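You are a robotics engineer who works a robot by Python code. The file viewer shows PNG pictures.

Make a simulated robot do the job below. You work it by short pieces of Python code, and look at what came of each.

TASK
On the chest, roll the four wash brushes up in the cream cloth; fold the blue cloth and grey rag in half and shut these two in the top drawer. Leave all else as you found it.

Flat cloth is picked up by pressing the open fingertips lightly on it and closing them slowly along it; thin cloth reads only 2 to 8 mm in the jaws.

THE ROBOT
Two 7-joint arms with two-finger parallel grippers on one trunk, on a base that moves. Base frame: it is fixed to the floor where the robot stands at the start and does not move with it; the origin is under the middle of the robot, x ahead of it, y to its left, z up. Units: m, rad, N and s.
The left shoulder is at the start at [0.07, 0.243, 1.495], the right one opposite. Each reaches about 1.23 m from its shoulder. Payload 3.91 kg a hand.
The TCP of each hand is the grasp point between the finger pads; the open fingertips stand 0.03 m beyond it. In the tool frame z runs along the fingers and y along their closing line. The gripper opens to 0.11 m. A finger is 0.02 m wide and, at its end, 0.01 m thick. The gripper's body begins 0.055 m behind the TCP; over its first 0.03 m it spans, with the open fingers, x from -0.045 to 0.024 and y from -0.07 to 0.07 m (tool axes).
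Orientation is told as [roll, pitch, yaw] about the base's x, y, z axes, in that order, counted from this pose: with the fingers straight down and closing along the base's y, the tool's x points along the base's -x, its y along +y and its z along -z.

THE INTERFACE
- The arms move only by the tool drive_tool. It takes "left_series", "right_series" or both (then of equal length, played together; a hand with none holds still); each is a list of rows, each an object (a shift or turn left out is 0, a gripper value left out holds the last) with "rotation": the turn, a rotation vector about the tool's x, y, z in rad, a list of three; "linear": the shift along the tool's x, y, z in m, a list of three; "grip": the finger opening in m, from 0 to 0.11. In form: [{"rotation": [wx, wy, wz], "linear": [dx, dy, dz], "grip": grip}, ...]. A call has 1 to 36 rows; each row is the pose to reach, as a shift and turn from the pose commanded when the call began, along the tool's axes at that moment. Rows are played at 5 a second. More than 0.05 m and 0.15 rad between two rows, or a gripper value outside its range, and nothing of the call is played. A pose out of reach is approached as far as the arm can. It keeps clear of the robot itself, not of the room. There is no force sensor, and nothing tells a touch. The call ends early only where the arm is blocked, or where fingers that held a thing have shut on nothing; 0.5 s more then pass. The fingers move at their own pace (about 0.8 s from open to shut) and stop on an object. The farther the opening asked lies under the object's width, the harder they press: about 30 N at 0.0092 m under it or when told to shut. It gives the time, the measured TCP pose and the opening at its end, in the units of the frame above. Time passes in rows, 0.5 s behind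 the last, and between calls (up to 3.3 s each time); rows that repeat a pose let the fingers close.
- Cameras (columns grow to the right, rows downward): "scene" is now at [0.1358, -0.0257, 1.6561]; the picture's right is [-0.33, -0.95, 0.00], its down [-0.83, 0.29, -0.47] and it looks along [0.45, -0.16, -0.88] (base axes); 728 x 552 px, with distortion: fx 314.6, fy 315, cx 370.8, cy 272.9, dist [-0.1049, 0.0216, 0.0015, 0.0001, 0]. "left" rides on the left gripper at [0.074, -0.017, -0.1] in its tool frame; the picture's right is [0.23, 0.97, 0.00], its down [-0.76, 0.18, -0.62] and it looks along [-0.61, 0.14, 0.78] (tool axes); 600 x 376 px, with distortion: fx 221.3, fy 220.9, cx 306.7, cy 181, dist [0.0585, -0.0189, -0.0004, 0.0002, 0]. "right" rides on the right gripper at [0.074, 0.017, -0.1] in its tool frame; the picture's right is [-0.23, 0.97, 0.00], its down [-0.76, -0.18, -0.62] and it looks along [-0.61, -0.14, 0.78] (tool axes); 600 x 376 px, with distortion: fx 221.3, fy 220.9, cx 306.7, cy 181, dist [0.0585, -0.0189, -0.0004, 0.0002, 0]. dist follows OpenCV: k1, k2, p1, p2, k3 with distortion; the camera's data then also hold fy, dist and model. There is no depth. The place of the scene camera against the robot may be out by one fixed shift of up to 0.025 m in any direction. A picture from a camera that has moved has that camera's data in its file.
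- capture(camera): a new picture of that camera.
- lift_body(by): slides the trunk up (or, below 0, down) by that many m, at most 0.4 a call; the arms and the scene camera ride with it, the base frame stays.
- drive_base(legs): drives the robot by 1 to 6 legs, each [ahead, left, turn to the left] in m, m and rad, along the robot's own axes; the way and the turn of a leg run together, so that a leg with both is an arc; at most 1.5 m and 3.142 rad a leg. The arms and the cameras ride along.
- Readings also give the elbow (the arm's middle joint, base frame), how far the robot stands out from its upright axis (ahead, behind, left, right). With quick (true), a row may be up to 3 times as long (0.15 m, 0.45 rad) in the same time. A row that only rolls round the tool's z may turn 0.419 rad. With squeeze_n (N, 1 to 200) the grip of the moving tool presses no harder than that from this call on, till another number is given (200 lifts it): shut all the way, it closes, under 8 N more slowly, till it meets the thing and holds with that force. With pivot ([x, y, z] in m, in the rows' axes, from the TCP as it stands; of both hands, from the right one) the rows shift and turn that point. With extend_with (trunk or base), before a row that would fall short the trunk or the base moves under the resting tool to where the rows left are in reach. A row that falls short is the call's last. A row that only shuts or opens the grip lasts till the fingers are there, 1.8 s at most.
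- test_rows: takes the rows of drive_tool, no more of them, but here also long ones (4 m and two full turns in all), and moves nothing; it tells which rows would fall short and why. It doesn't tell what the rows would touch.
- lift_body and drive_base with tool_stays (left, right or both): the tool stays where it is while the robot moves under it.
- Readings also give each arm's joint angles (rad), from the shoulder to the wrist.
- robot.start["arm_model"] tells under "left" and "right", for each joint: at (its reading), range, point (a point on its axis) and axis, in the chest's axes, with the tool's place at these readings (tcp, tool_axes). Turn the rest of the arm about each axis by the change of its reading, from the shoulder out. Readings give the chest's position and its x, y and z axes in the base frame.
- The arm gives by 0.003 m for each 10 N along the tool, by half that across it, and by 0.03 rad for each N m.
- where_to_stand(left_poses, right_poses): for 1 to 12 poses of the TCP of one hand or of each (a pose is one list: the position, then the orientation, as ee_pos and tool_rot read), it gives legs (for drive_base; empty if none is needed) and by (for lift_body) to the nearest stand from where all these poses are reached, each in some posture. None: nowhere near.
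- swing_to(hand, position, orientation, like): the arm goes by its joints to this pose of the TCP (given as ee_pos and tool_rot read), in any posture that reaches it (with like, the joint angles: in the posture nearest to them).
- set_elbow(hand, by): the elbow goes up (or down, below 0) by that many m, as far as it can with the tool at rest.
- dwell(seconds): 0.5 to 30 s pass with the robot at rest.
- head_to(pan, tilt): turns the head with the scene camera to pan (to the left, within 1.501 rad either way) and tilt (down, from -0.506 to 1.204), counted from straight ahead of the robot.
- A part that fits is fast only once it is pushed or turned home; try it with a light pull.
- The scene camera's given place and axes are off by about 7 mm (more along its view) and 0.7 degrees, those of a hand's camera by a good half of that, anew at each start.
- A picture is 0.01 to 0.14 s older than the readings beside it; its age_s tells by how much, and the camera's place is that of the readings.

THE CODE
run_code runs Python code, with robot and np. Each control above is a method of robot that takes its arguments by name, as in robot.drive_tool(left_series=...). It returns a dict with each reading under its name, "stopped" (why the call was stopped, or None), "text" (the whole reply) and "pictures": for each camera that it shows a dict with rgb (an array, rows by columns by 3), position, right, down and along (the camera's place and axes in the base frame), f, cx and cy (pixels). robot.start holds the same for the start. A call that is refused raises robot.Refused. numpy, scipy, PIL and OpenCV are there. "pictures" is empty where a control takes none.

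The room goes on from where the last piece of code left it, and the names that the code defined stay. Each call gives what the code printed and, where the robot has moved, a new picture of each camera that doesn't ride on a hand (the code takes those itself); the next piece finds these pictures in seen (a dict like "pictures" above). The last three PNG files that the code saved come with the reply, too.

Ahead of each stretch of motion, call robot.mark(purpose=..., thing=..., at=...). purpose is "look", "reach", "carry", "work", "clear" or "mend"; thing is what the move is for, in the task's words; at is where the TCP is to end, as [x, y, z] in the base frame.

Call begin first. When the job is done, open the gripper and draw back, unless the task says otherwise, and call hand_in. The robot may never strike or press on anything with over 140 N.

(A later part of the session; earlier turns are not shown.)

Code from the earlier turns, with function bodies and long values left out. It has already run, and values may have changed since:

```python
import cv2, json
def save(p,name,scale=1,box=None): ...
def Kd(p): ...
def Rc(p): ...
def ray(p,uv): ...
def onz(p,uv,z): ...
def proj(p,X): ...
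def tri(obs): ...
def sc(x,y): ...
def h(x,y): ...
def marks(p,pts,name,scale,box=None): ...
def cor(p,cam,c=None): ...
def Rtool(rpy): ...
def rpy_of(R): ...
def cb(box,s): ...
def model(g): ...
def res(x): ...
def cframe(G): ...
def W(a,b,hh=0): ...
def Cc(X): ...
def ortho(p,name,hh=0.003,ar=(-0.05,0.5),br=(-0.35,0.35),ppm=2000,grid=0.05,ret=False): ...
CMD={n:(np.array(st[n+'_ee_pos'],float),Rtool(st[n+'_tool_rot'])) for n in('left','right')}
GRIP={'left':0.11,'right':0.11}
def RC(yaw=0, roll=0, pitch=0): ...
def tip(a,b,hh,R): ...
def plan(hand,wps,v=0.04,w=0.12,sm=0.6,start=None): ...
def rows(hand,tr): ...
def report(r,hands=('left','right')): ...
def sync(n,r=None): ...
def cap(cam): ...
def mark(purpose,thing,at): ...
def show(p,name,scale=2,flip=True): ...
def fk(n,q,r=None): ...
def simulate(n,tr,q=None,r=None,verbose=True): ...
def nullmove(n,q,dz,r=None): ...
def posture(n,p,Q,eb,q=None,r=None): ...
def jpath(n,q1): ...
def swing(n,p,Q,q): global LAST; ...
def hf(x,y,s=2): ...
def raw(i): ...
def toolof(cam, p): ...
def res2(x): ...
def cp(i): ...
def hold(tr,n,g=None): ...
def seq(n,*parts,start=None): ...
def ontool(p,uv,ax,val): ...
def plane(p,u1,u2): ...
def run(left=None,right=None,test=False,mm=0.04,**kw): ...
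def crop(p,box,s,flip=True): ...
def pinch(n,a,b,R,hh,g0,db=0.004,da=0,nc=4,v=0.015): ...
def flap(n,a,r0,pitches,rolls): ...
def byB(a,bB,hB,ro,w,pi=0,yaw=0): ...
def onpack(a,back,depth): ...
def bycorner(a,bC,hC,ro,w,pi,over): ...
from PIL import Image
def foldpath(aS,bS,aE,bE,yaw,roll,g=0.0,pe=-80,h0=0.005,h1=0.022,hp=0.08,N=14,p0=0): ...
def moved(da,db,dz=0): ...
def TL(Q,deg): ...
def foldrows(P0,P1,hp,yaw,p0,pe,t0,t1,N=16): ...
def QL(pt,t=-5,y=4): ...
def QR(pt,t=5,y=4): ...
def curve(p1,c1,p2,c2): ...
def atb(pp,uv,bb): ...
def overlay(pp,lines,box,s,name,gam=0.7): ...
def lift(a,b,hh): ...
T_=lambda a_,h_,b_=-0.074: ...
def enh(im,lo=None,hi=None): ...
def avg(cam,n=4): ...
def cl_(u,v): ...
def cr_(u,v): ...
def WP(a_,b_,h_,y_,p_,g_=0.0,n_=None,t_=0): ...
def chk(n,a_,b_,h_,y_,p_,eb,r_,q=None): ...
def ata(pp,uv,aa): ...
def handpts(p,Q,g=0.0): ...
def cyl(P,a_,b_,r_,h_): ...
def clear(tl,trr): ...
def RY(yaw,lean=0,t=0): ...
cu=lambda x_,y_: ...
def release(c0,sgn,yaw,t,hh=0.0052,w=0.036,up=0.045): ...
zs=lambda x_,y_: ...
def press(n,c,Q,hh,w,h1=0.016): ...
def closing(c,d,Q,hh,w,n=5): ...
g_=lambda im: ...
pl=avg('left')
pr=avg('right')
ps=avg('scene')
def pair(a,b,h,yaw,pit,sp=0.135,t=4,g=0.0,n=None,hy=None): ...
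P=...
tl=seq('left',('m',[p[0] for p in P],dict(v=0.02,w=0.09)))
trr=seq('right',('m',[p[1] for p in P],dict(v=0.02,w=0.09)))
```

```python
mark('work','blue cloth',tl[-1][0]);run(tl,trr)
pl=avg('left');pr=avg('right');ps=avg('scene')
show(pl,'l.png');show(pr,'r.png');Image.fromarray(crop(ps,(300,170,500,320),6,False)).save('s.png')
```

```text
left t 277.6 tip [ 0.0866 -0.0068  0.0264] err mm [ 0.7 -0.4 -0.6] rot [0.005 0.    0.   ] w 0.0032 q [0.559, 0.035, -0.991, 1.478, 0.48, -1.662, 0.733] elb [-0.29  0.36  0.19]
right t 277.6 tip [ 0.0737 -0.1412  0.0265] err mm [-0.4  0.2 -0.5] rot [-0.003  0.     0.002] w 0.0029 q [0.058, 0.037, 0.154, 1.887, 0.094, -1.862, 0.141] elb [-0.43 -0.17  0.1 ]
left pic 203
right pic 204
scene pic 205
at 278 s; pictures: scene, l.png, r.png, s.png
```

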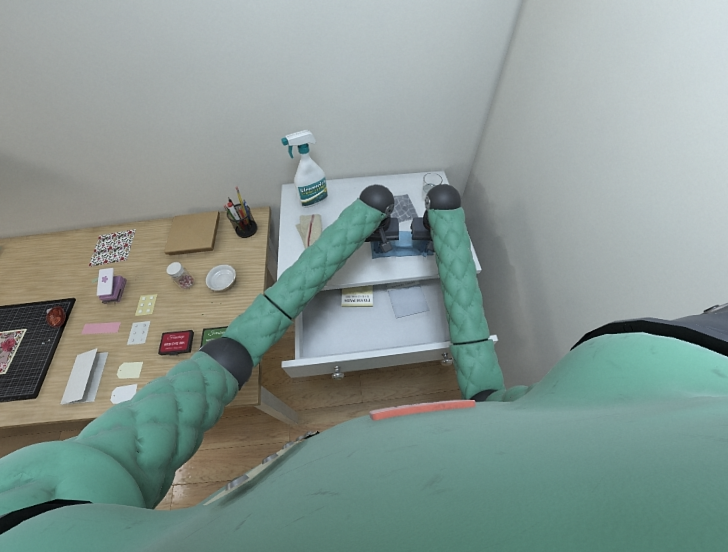

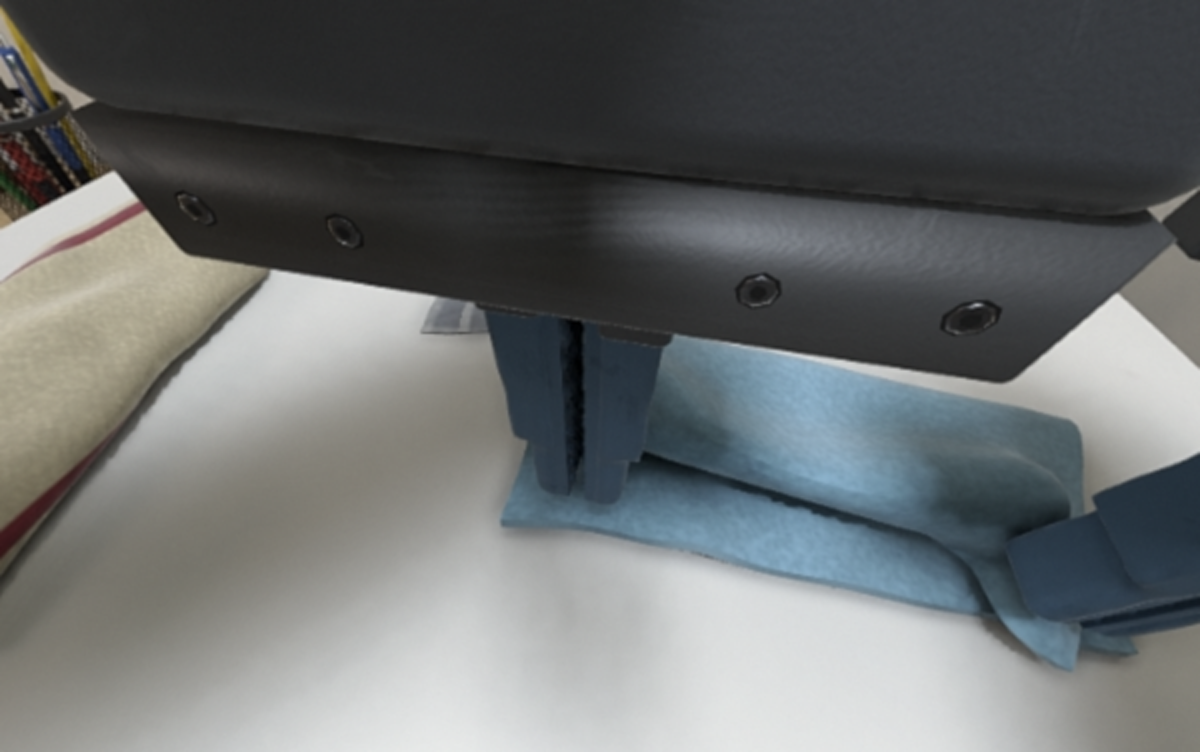

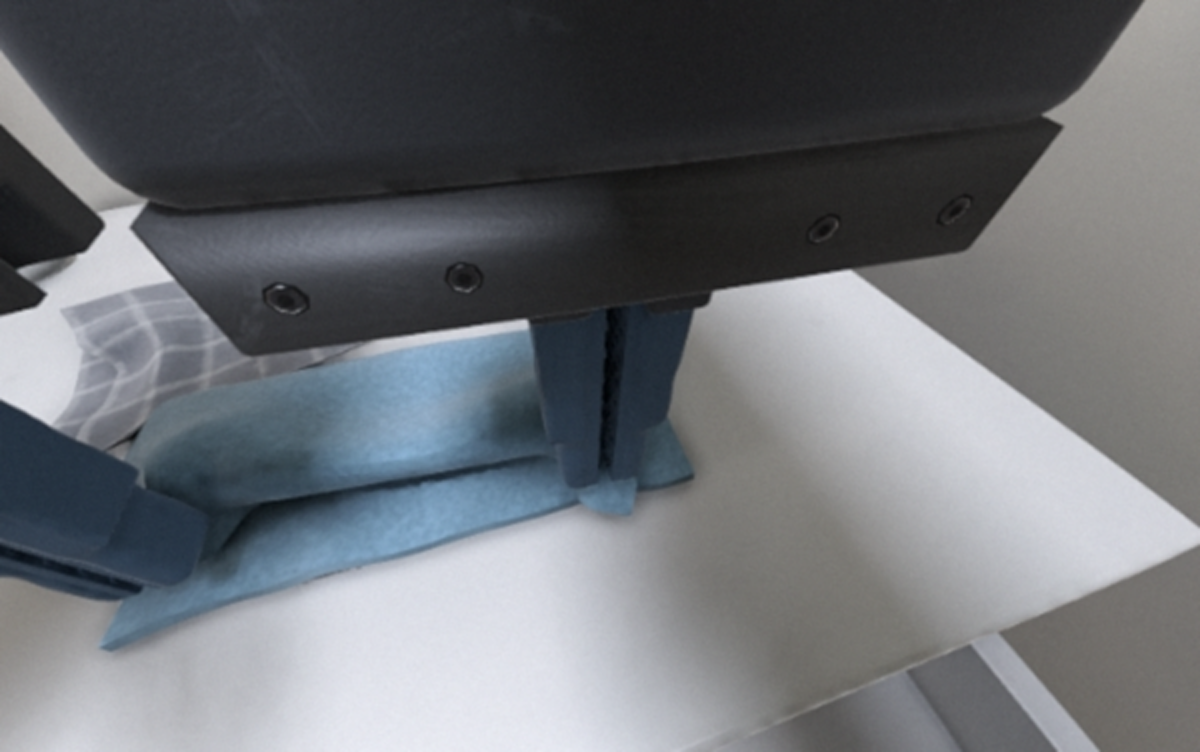

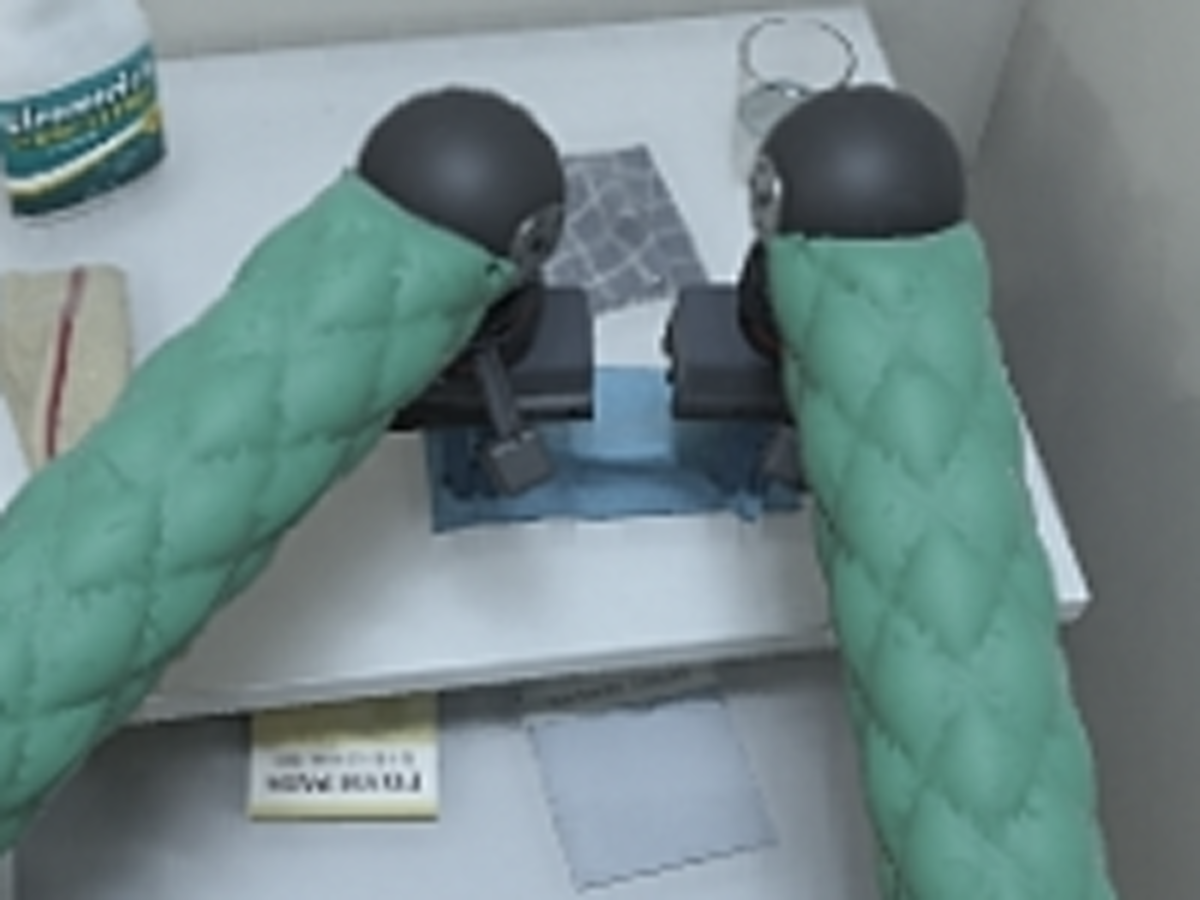

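```python
ortho(pl,'ol.png',hh=0.003,ar=(-0.02,0.22),br=(-0.23,0.1),ppm=3000,grid=0.02)
ortho(pr,'or.png',hh=0.003,ar=(-0.02,0.22),br=(-0.23,0.1),ppm=3000,grid=0.02)
A=enh(crop(pl,(230,150,600,350),4));B=enh(crop(pr,(20,150,390,350),4))
Image.fromarray(np.vstack([np.asarray(A),np.asarray(B)])).save('c.png')
```

```text
at 278 s; pictures: ol.png, or.png, c.png
```

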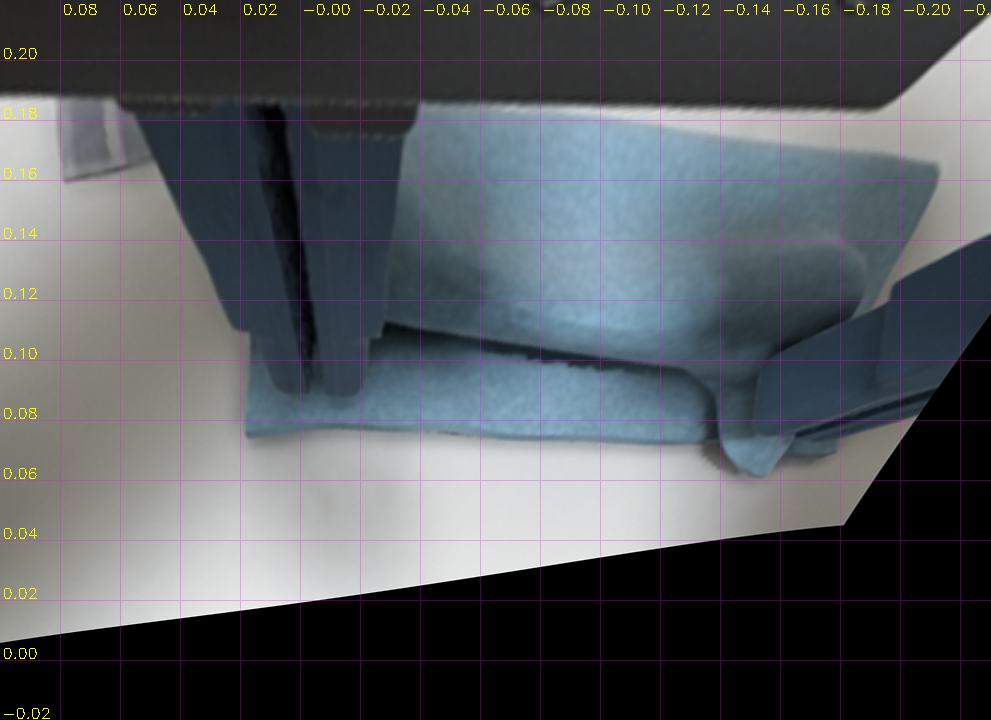

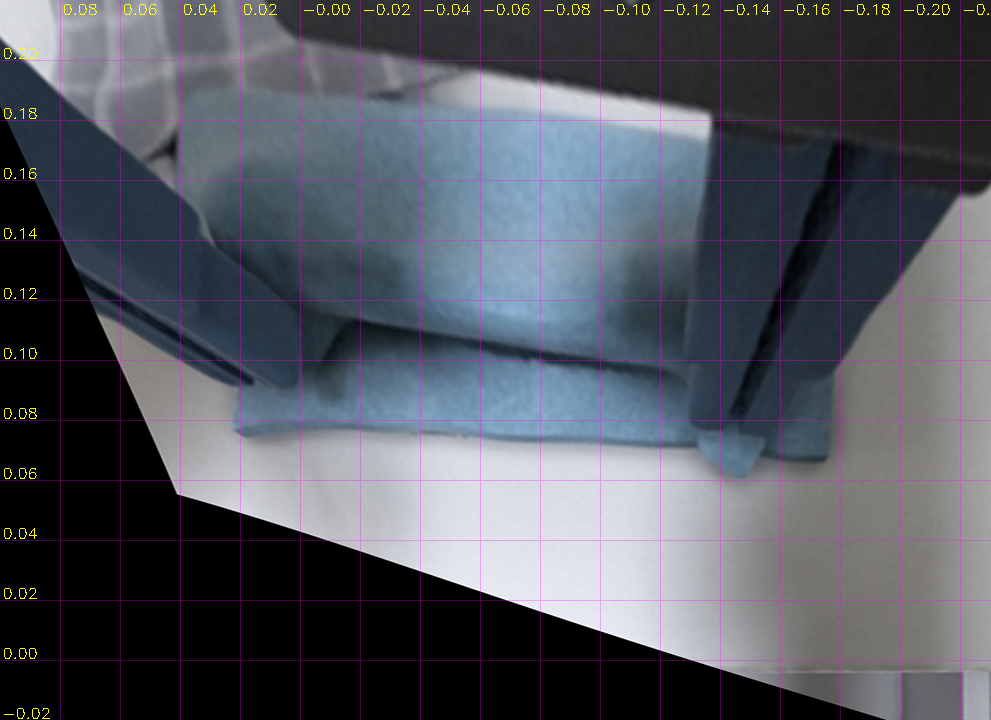

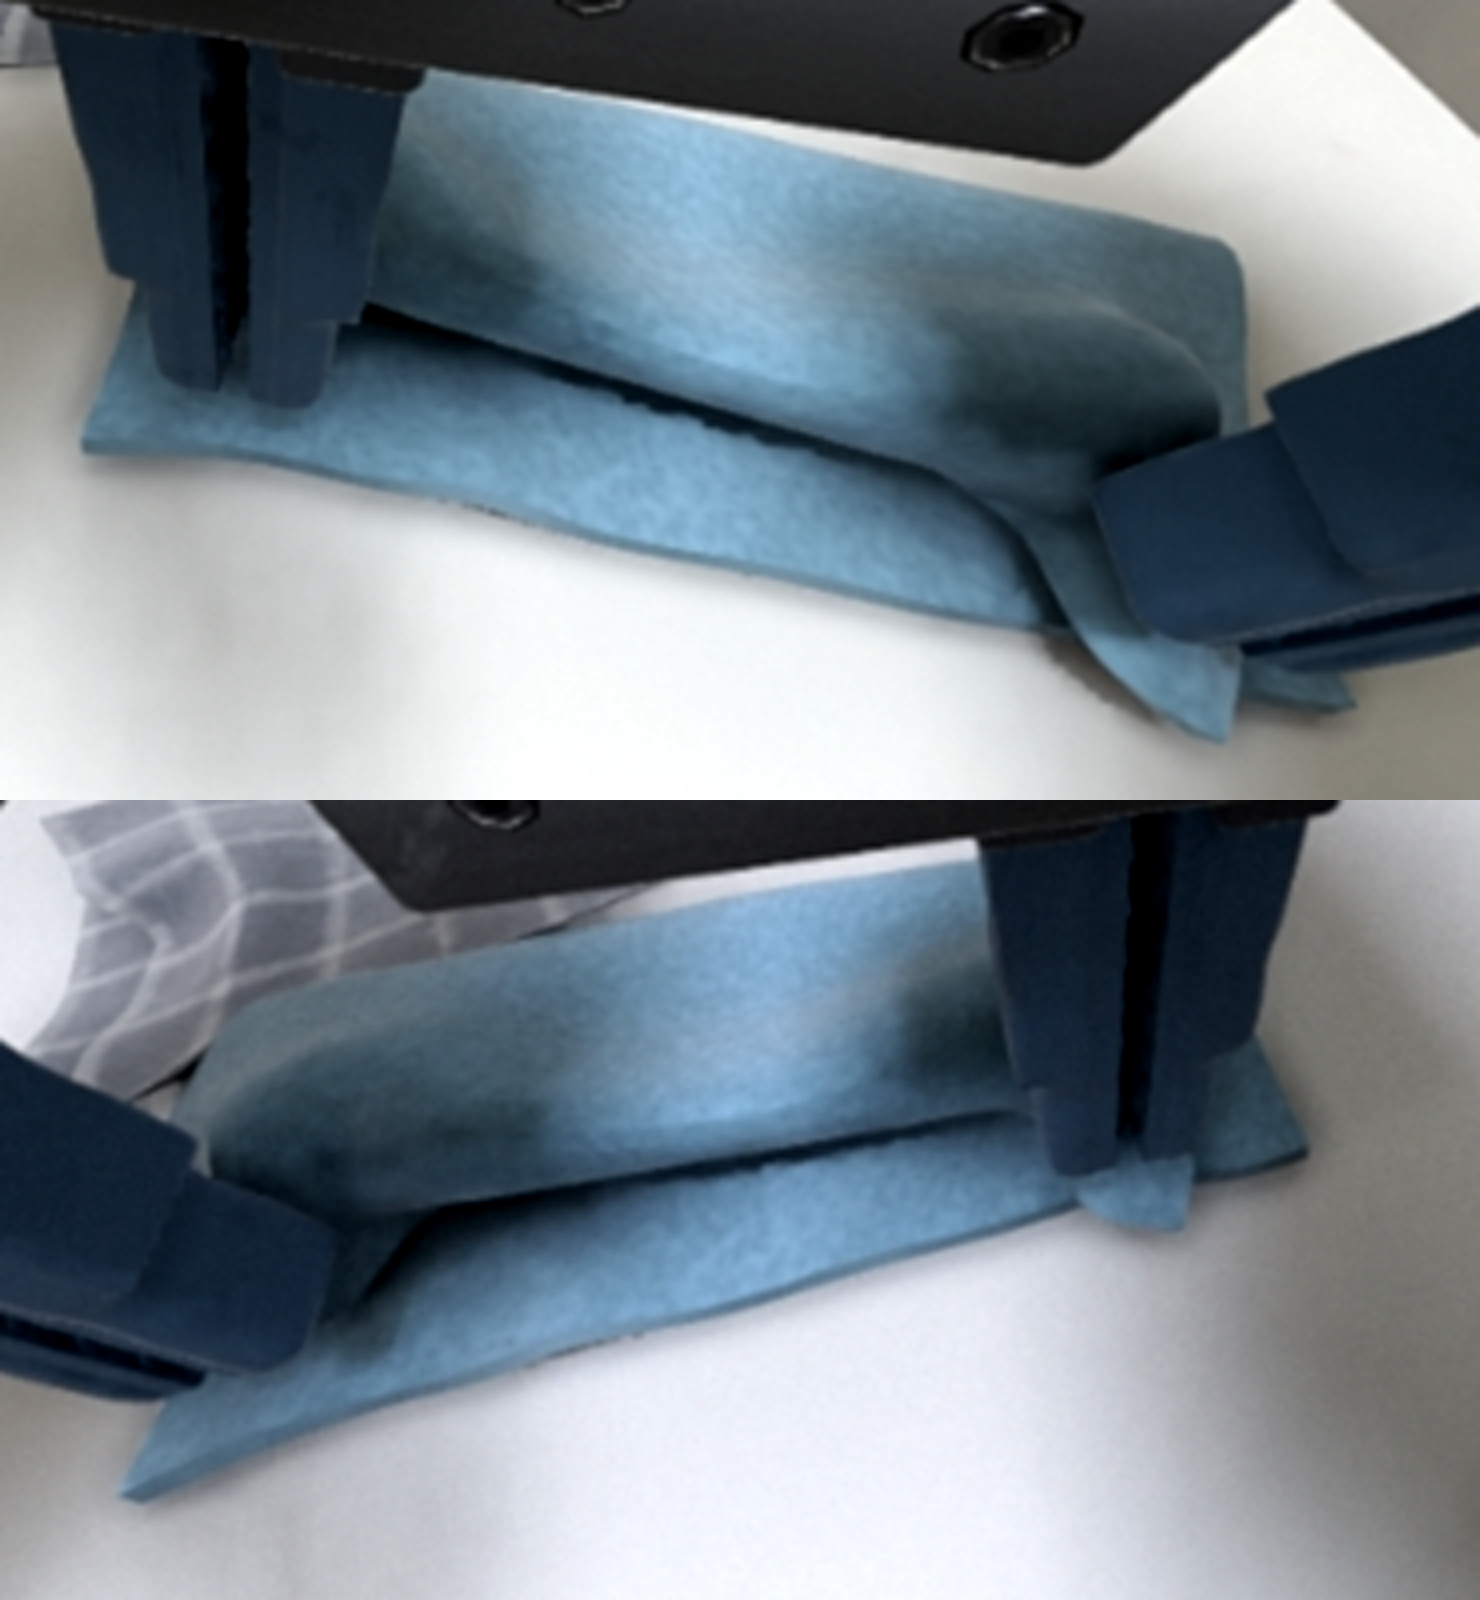

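```python
pl8=avg('left',10);pr8=avg('right',10)
from scipy.ndimage import gaussian_filter,uniform_filter
def sweep(pa,pb,ar,br,hs,ppm=2000,win=(9,41)):
    S=[]
    for h in hs:
        I=[ortho(p,'',hh=h,ar=ar,br=br,ppm=ppm,ret=True).astype(float).mean(2) for p in(pa,pb)]
        I=[(gaussian_filter(x,0.8)-gaussian_filter(x,4))/(gaussian_filter(x,4)+5) for x in I]
        I=[np.clip(x,-0.03,0.03) for x in I]
        n=uniform_filter(I[0]*I[1],win)/np.sqrt(uniform_filter(I[0]**2,win)*uniform_filter(I[1]**2,win)+1e-12)
        S.append(n)
    return np.array(S)
hs=np.arange(-0.004,0.05,0.001);ar=(0.05,0.2);br=(-0.2,0.04)
S=sweep(pl8,pr8,ar,br,hs,win=(9,51))
ims=[]
for b in(-0.04,-0.075,-0.11):
    j=int((br[1]-b)*2000);M=S[:,:,j][::-1,::-1]
    im=cv2.resize(np.clip(M*300,0,255).astype(np.uint8),None,fx=4,fy=8,interpolation=cv2.INTER_NEAREST);im=cv2.cvtColor(im,cv2.COLOR_GRAY2RGB)
    for a in np.arange(0.06,0.2,0.02): x=int((a-ar[0])*8000);cv2.line(im,(x,0),(x,12),(255,255,0),1);cv2.putText(im,'%.2f'%a,(x,24),0,0.5,(255,255,0),1)
    for h in np.arange(0,0.05,0.01): y=int((hs[-1]-h)*8000+4);cv2.line(im,(0,y),(15,y),(255,0,255),1);cv2.putText(im,'%.2f'%h,(15,y),0,0.5,(255,0,255),1)
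    ims.append(im)
Image.fromarray(np.vstack(ims)).save('sw.png')
print(Cc(pl['position']),Cc(pr['position']),Cc(ps['position']))
```

```text
left pic 206
right pic 207
[ 0.0126 -0.0086  0.1461] [-0.0057 -0.1231  0.1509] [-0.4738  0.0868  0.8061]
at 278 s; pictures: sw.png
```

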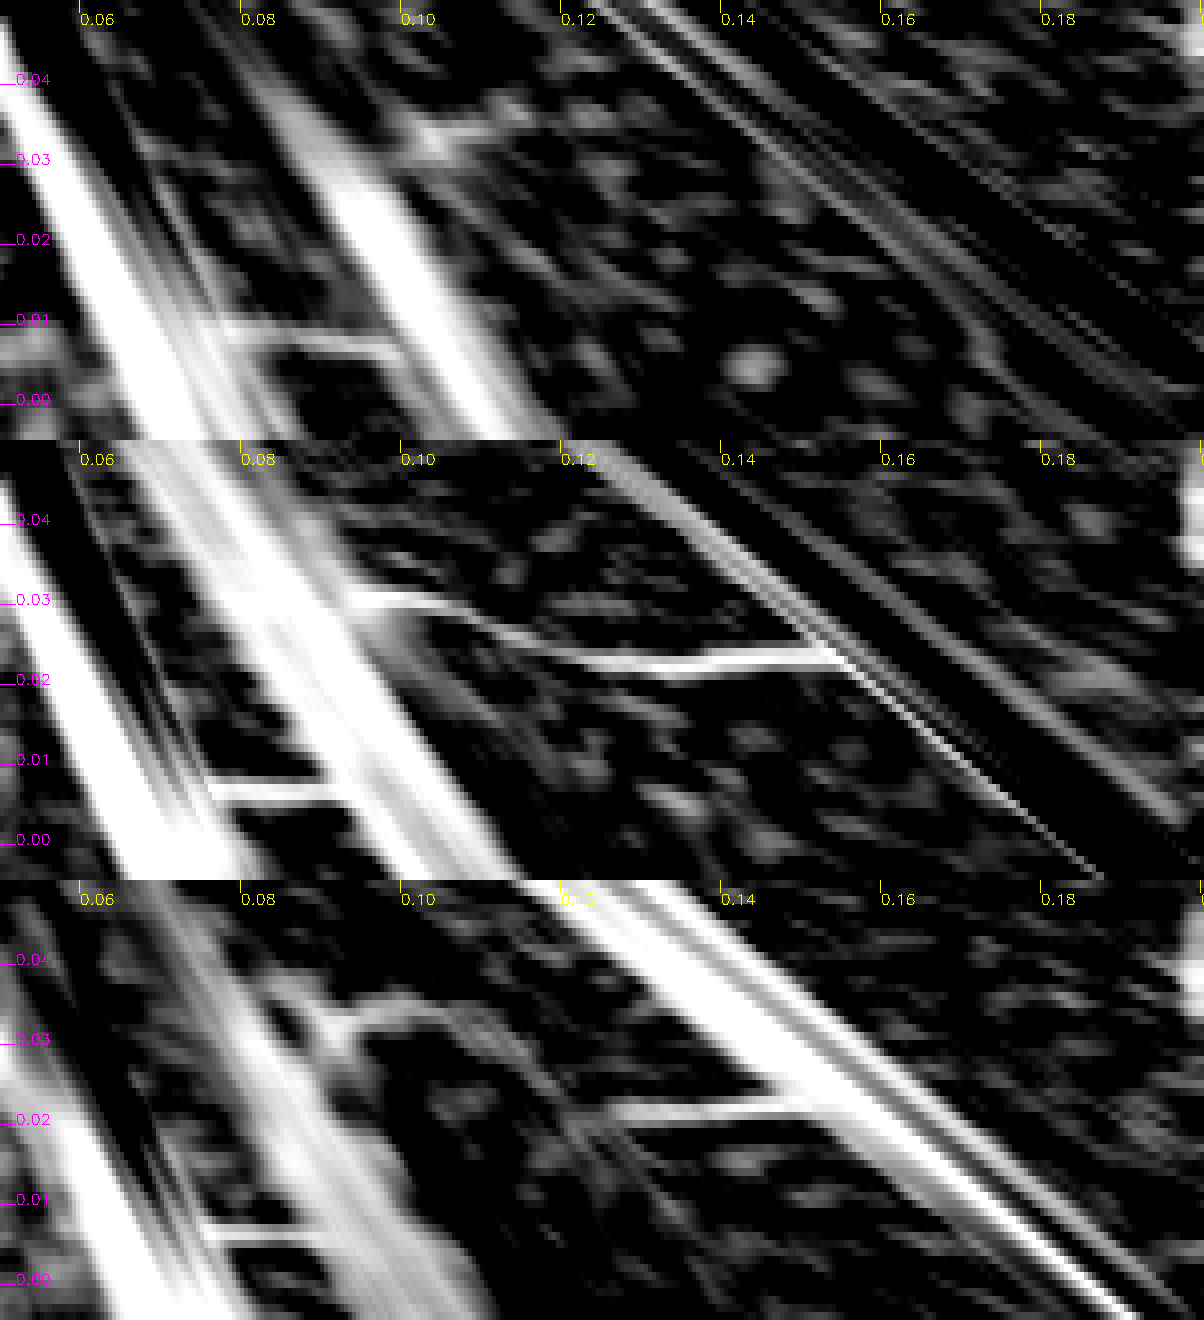

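```python
P=[pair(0.082,-0.076,0.050,-3,-1,sp=0.139,n=3)]
tl=seq('left',('m',[p[0] for p in P],dict(v=0.02,w=0.09)));trr=seq('right',('m',[p[1] for p in P],dict(v=0.02,w=0.09)))
clear(tl,trr)
mark('work','blue cloth',tl[-1][0]);run(tl,trr)
pl=avg('left',8);pr=avg('right',8)
def both(name='c.png',y0=150,y1=376):
    A=enh(crop(pl,(230,y0,600,y1),3.5));B=enh(crop(pr,(20,y0,390,y1),3.5))
    Image.fromarray(np.vstack([np.asarray(A),np.asarray(B)])).save(name)
def prof(bs,ar,hs,br=(-0.2,0.04),name='sw.png',sx=3,sy=6,win=(9,41)):
    S=sweep(pl,pr,ar,br,hs,win=win);ims=[]
    for b in bs:
        j=int((br[1]-b)*2000);M=S[:,:,j][::-1,::-1]
        im=cv2.resize(np.clip(M*300,0,255).astype(np.uint8),None,fx=sx,fy=sy,interpolation=cv2.INTER_NEAREST);im=cv2.cvtColor(im,cv2.COLOR_GRAY2RGB)
        for a in np.arange(np.ceil(ar[0]/0.02)*0.02,ar[1],0.02): x=int((a-ar[0])*2000*sx);cv2.line(im,(x,0),(x,12),(255,255,0),1);cv2.putText(im,'%.2f'%a,(x,24),0,0.5,(255,255,0),1)
        for h in np.arange(np.ceil(hs[0]/0.01)*0.01,hs[-1],0.01): y=int((hs[-1]-h)*1000*sy+sy/2);cv2.line(im,(0,y),(15,y),(255,0,255),1);cv2.putText(im,'%.2f'%h,(15,y),0,0.5,(255,0,255),1)
        cv2.putText(im,'b %.3f'%b,(im.shape[1]-90,50),0,0.5,(0,255,0),1);ims.append(im)
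    Image.fromarray(np.vstack(ims)).save(name)
both();prof((-0.05,-0.075,-0.10),(0.04,0.2),np.arange(-0.002,0.066,0.001))
ortho(pr,'or.png',hh=0.005,ar=(0.02,0.22),br=(-0.23,0.1),ppm=3000,grid=0.02)
```

```text
{'glass': np.float64(0.178), 'bottle': np.float64(0.23), 'hands': np.float64(0.028)}
left t 278.6 tip [ 0.0865 -0.0069  0.0504] err mm [ 0.7 -0.5  0.4] rot [ 0.003 -0.004 -0.002] w 0.0032 q [0.571, 0.019, -0.962, 1.489, 0.511, -1.733, 0.763] elb [-0.28  0.35  0.19]
right t 278.6 tip [ 0.078  -0.1453  0.0495] err mm [-0.3  0.2 -0.5] rot [-0.001 -0.001 -0.005] w 0.0029 q [0.098, 0.054, 0.154, 1.887, 0.113, -1.957, 0.126] elb [-0.41 -0.18  0.1 ]
left pic 208
right pic 209
at 279 s; pictures: scene, c.png, sw.png, or.png
```

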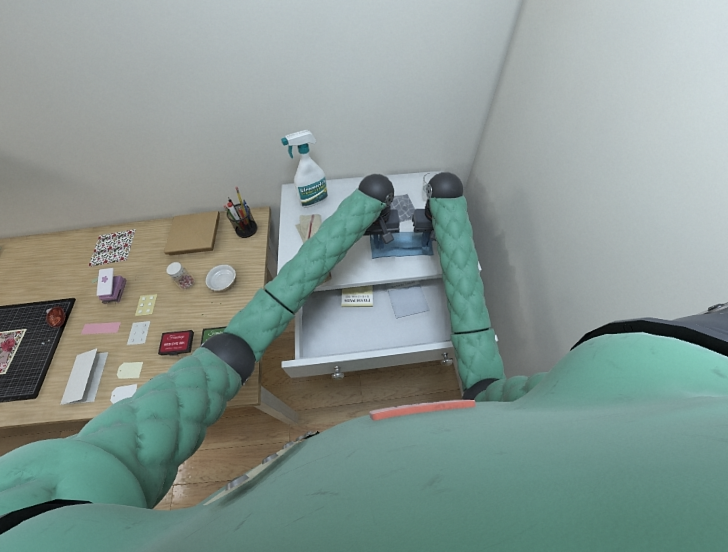

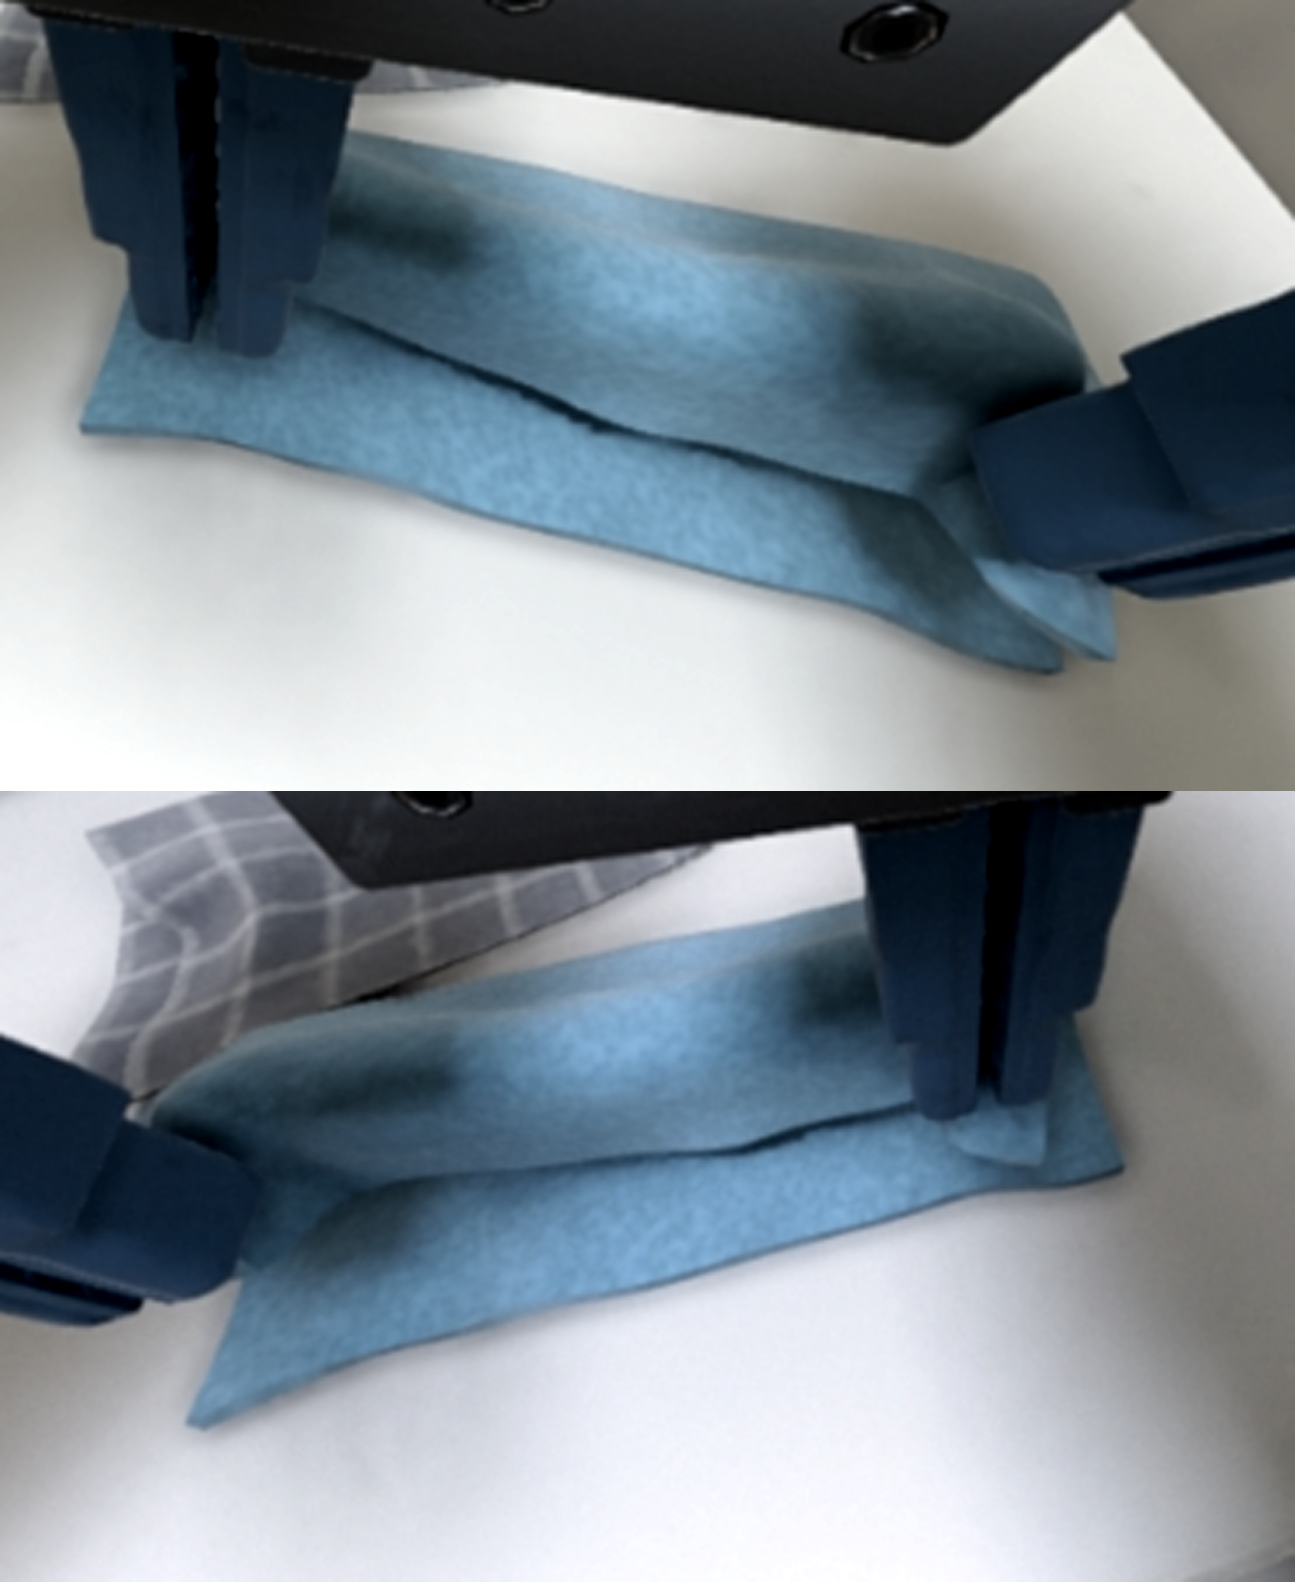

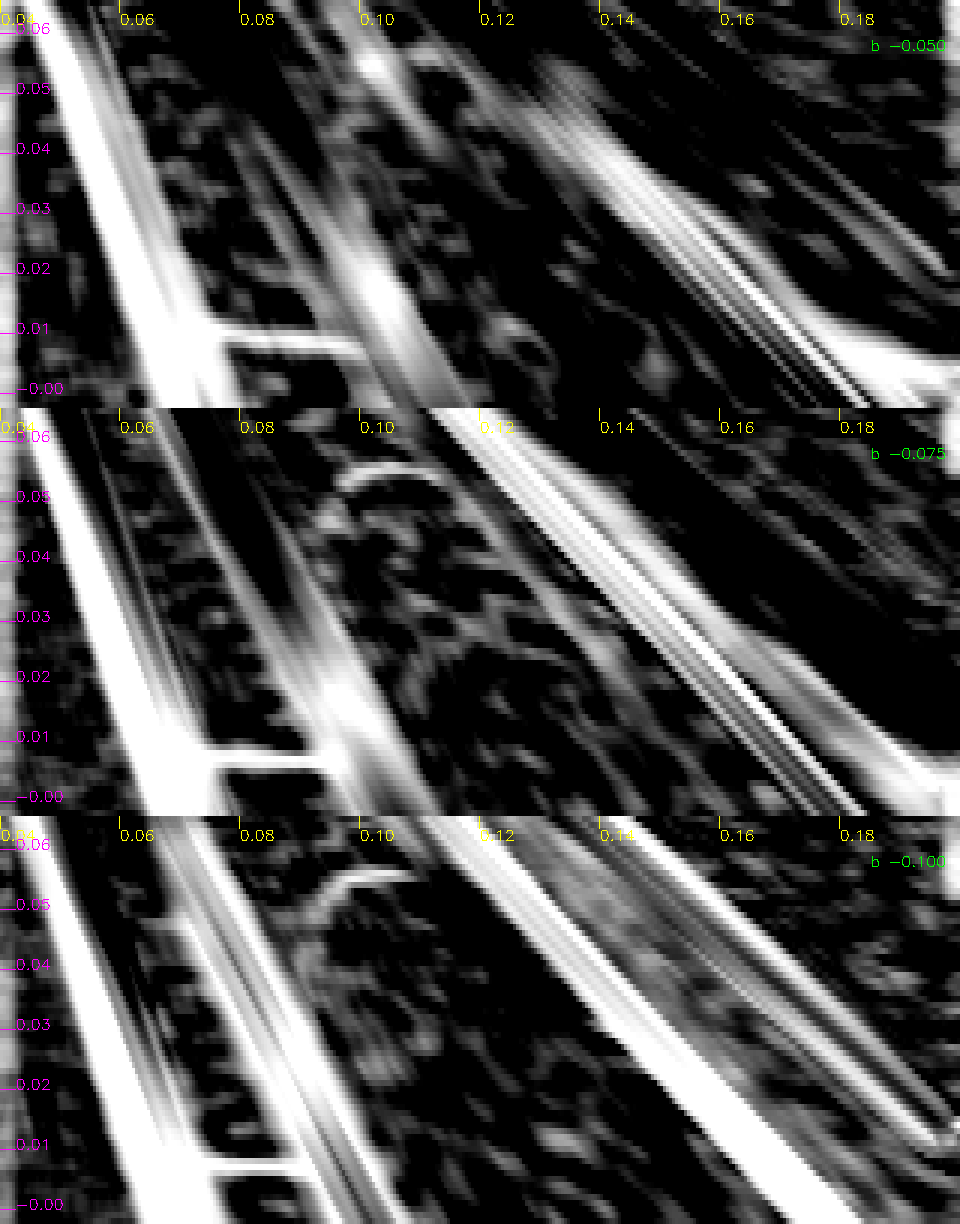

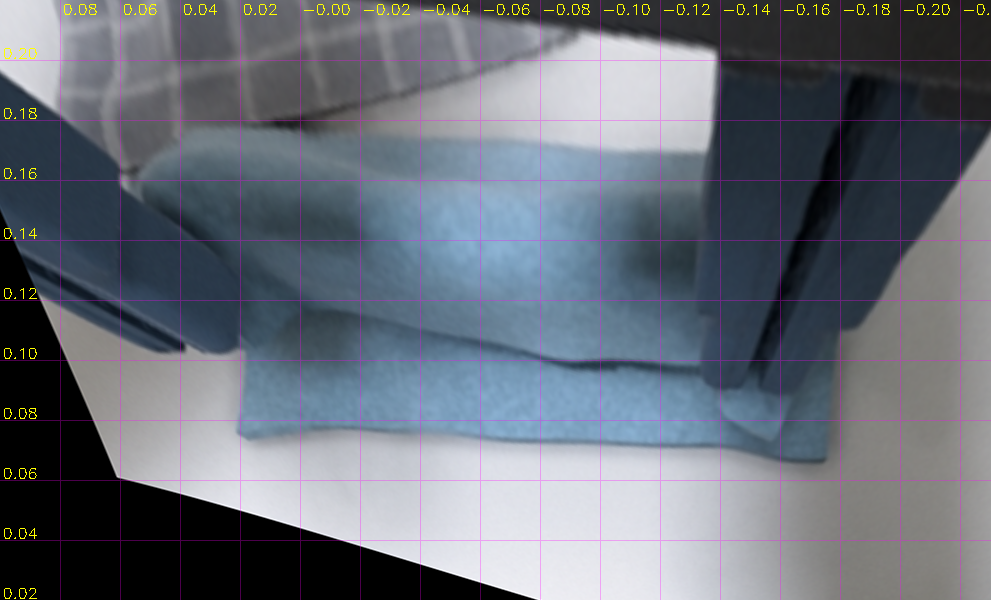

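```python
def raw(x,y,box,s): return np.array([599-(box[0]+(x+.5)/s-.5),375-(box[1]+(y+.5)/s-.5)])
bl=(230,150);brr=(20,150)
def t2(l,r):
    X,e=tri([(pl,raw(*l,bl,3.5)),(pr,raw(r[0],r[1]-791,brr,3.5))]);print(Cc(X).round(4),e)
t2((1112,657),(1045,1163));t2((1060,668),(1122,1168));t2((82,430),(195,1425));t2((600,425),(735,1152))
A=enh(crop(pl,(450,230,600,360),8));B=enh(crop(pr,(40,210,190,340),8))
Image.fromarray(np.asarray(A)).save('a.png');Image.fromarray(np.asarray(B)).save('b.png')
A=enh(crop(pl,(240,180,340,280),7));B=enh(crop(pr,(260,180,360,280),7))
Image.fromarray(np.hstack([np.asarray(A),np.asarray(B)])).save('c.png')
```

```text
[ 0.0615 -0.1532  0.0365] [array([-0.1, -1.4]), array([0.3, 1.1])]
[ 0.0676 -0.1748  0.0049] [array([-0.1, -1.3]), array([0.3, 1. ])]
[0.0731 0.0167 0.0079] [array([-0.3,  0.7]), array([ 0.1, -0.9])]
[ 0.0941 -0.0908  0.0129] [array([-0.,  0.]), array([-0., -0.])]
at 279 s; pictures: a.png, b.png, c.png
```

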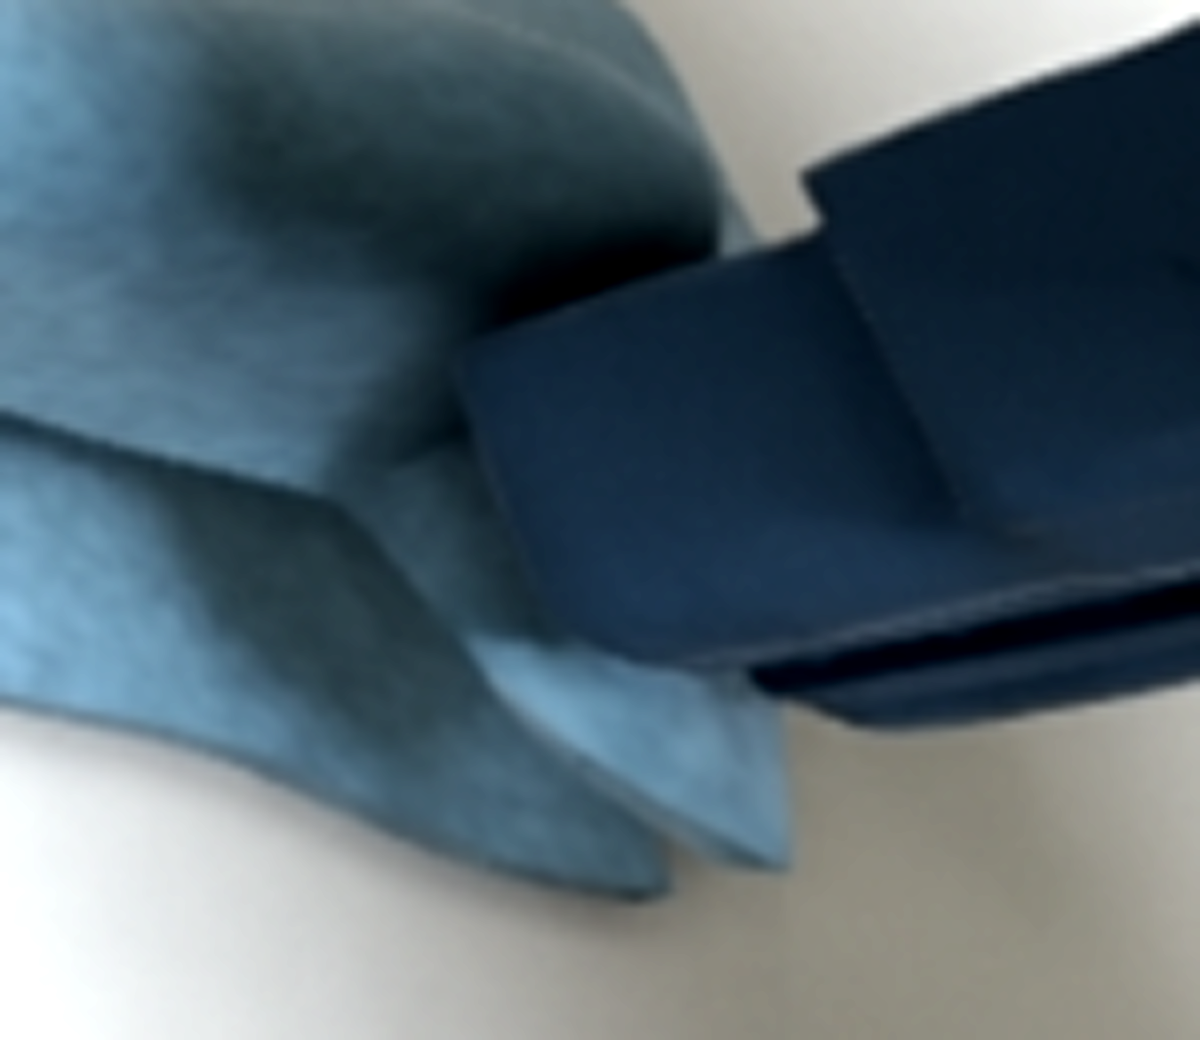

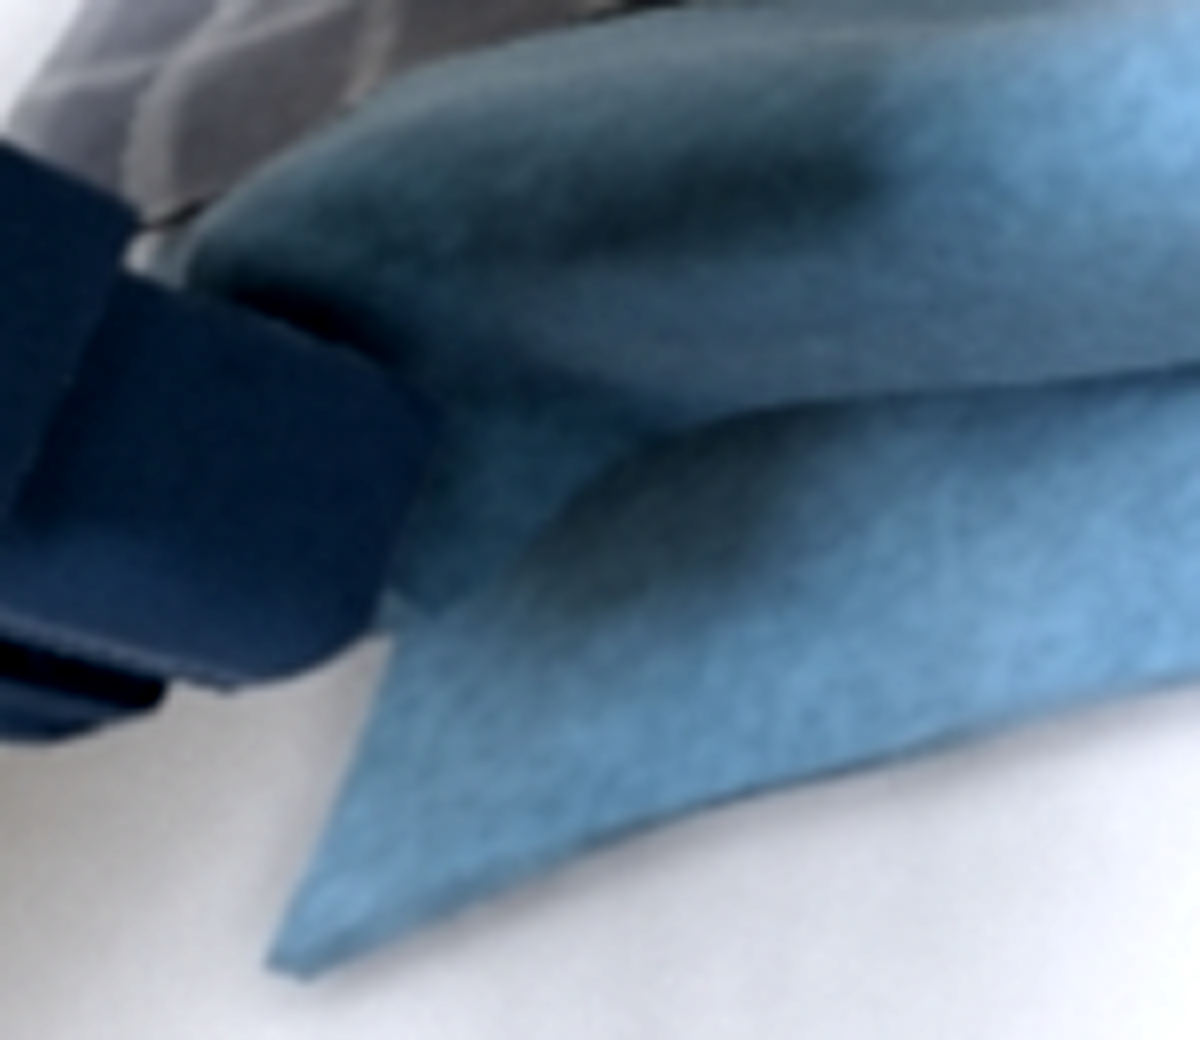

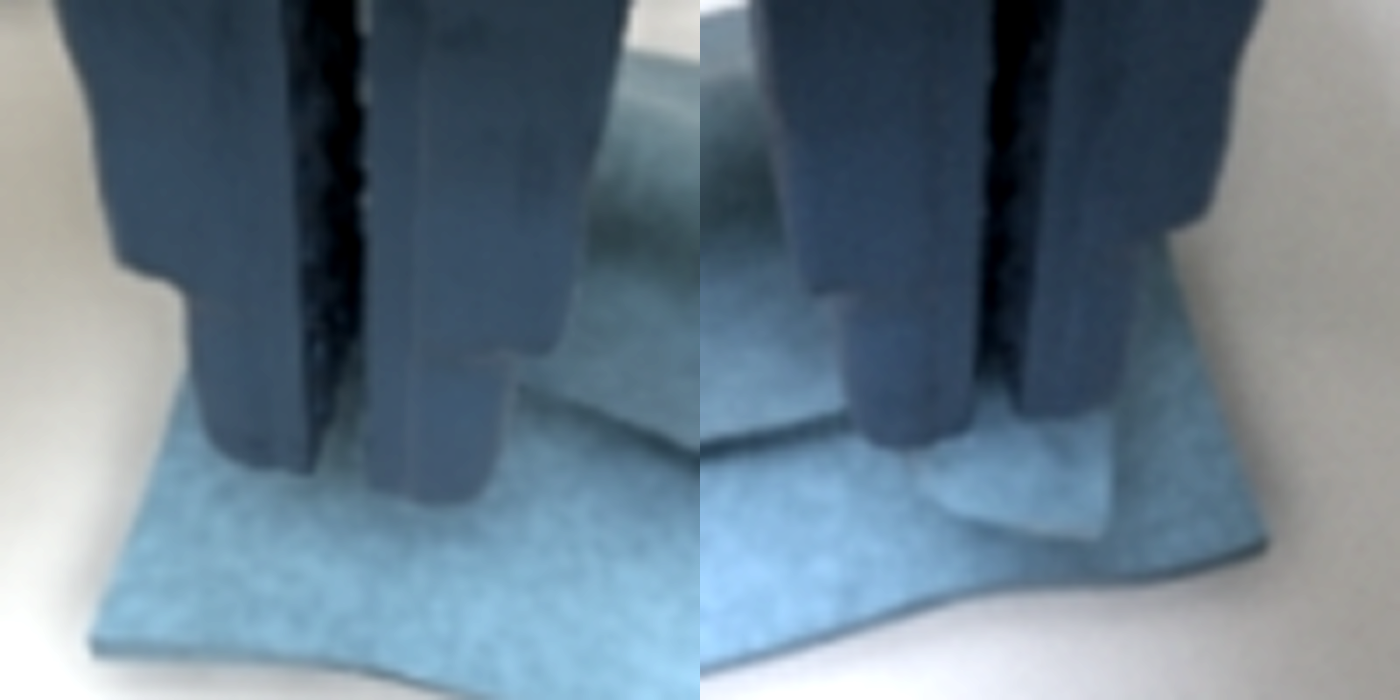

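```python
P=[pair(0.080,-0.0775,0.047,-2,-1,sp=0.160,n=3,t=2)]
tl=seq('left',('m',[p[0] for p in P],dict(v=0.02,w=0.09)));trr=seq('right',('m',[p[1] for p in P],dict(v=0.02,w=0.09)))
clear(tl,trr)
mark('work','blue cloth',tl[-1][0]);run(tl,trr)
pl=avg('left',8);pr=avg('right',8)
both();prof((-0.055,-0.078,-0.10),(0.04,0.2),np.arange(-0.002,0.066,0.001))
ortho(pr,'or.png',hh=0.005,ar=(0.02,0.22),br=(-0.23,0.1),ppm=3000,grid=0.02)
```

```text
{'glass': np.float64(0.177), 'bottle': np.float64(0.231), 'hands': np.float64(0.036)}
time_s: 279.9
left_ee_pos: [0.5083, -0.0967, 0.9325]
left_tool_rot: [-0.035, -0.019, -0.215]
left_gripper_width: 0.0
left_joint angles: [0.567, 0.028, -0.967, 1.496, 0.492, -1.751, 0.782]
left_elbow: [0.215, 0.318, 1.05]
right_ee_pos: [0.4721, -0.2551, 0.9328]
right_tool_rot: [0.035, -0.021, -0.216]
right_gripper_width: 0.0029
right_joint angles: [0.091, 0.077, 0.143, 1.887, 0.103, -1.955, 0.108]
right_elbow: [-0.009, -0.198, 0.961]
left joints allow a turn about the tool's z of: [4.189, -1.222]
right joints allow a turn about the tool's z of: [0.873, -4.014]
trunk travel left (down, up): [-0.94, 0.0]
robot x, y, heading: [-0.1643, 0.0867, -0.002]
stands out: [0.73, 0.27, 0.32, 0.41]
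chest position: [-0.1532, 0.0879, 1.494]
chest axes: [[1.0, -0.0004, -0.0074], [0.0004, 1.0, 0.002], [0.0074, -0.002, 1.0]]
head pan, tilt: [-0.3, 1.0]
stopped in row 4 (left hand): the held thing left the tool; the commanded pose is now the measured one
STOPPED stopped in row 4 (left hand): the held thing left the tool; the commanded pose is now the measured one
left t 279.9 tip [0.0835 0.0028 0.0465] err mm [ 0.7  0.2 -0.5] rot [-0.001 -0.001  0.001] w 0.0 q [0.567, 0.028, -0.967, 1.496, 0.492, -1.751, 0.782] elb [-0.28  0.36  0.19]
right t 279.9 tip [ 0.0766 -0.1575  0.0468] err mm [-0.7  0.1 -0.2] rot [-0.001 -0.003  0.   ] w 0.0029 q [0.091, 0.077, 0.143, 1.887, 0.103, -1.955, 0.108] elb [-0.41 -0.19  0.1 ]
Traceback (most recent call last):
  File "code156", line 4, in <module>
    mark('work','blue cloth',tl[-1][0]);run(tl,trr)
                                        ~~~^^^^^^^^
  File "code26", line 9, in run
    return _run(left,right,test,**kw)
  File "code7", line 71, in run
    raise RuntimeError('stopped')
RuntimeError: stopped
at 280 s; pictures: scene
```

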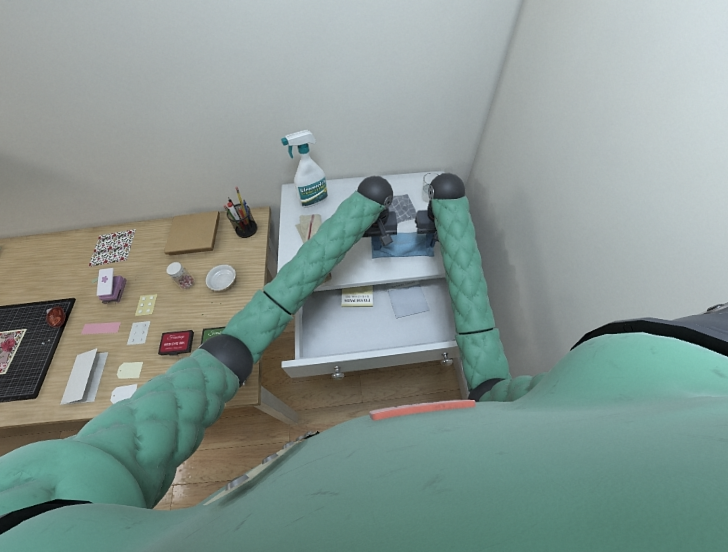

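```python
pl=avg('left',8);pr=avg('right',8)
both();prof((-0.05,-0.078,-0.10),(0.04,0.2),np.arange(-0.002,0.066,0.001))
ortho(pr,'or.png',hh=0.005,ar=(0.02,0.22),br=(-0.23,0.1),ppm=3000,grid=0.02)
```

```text
left pic 210
right pic 211
at 280 s; pictures: c.png, sw.png, or.png
```

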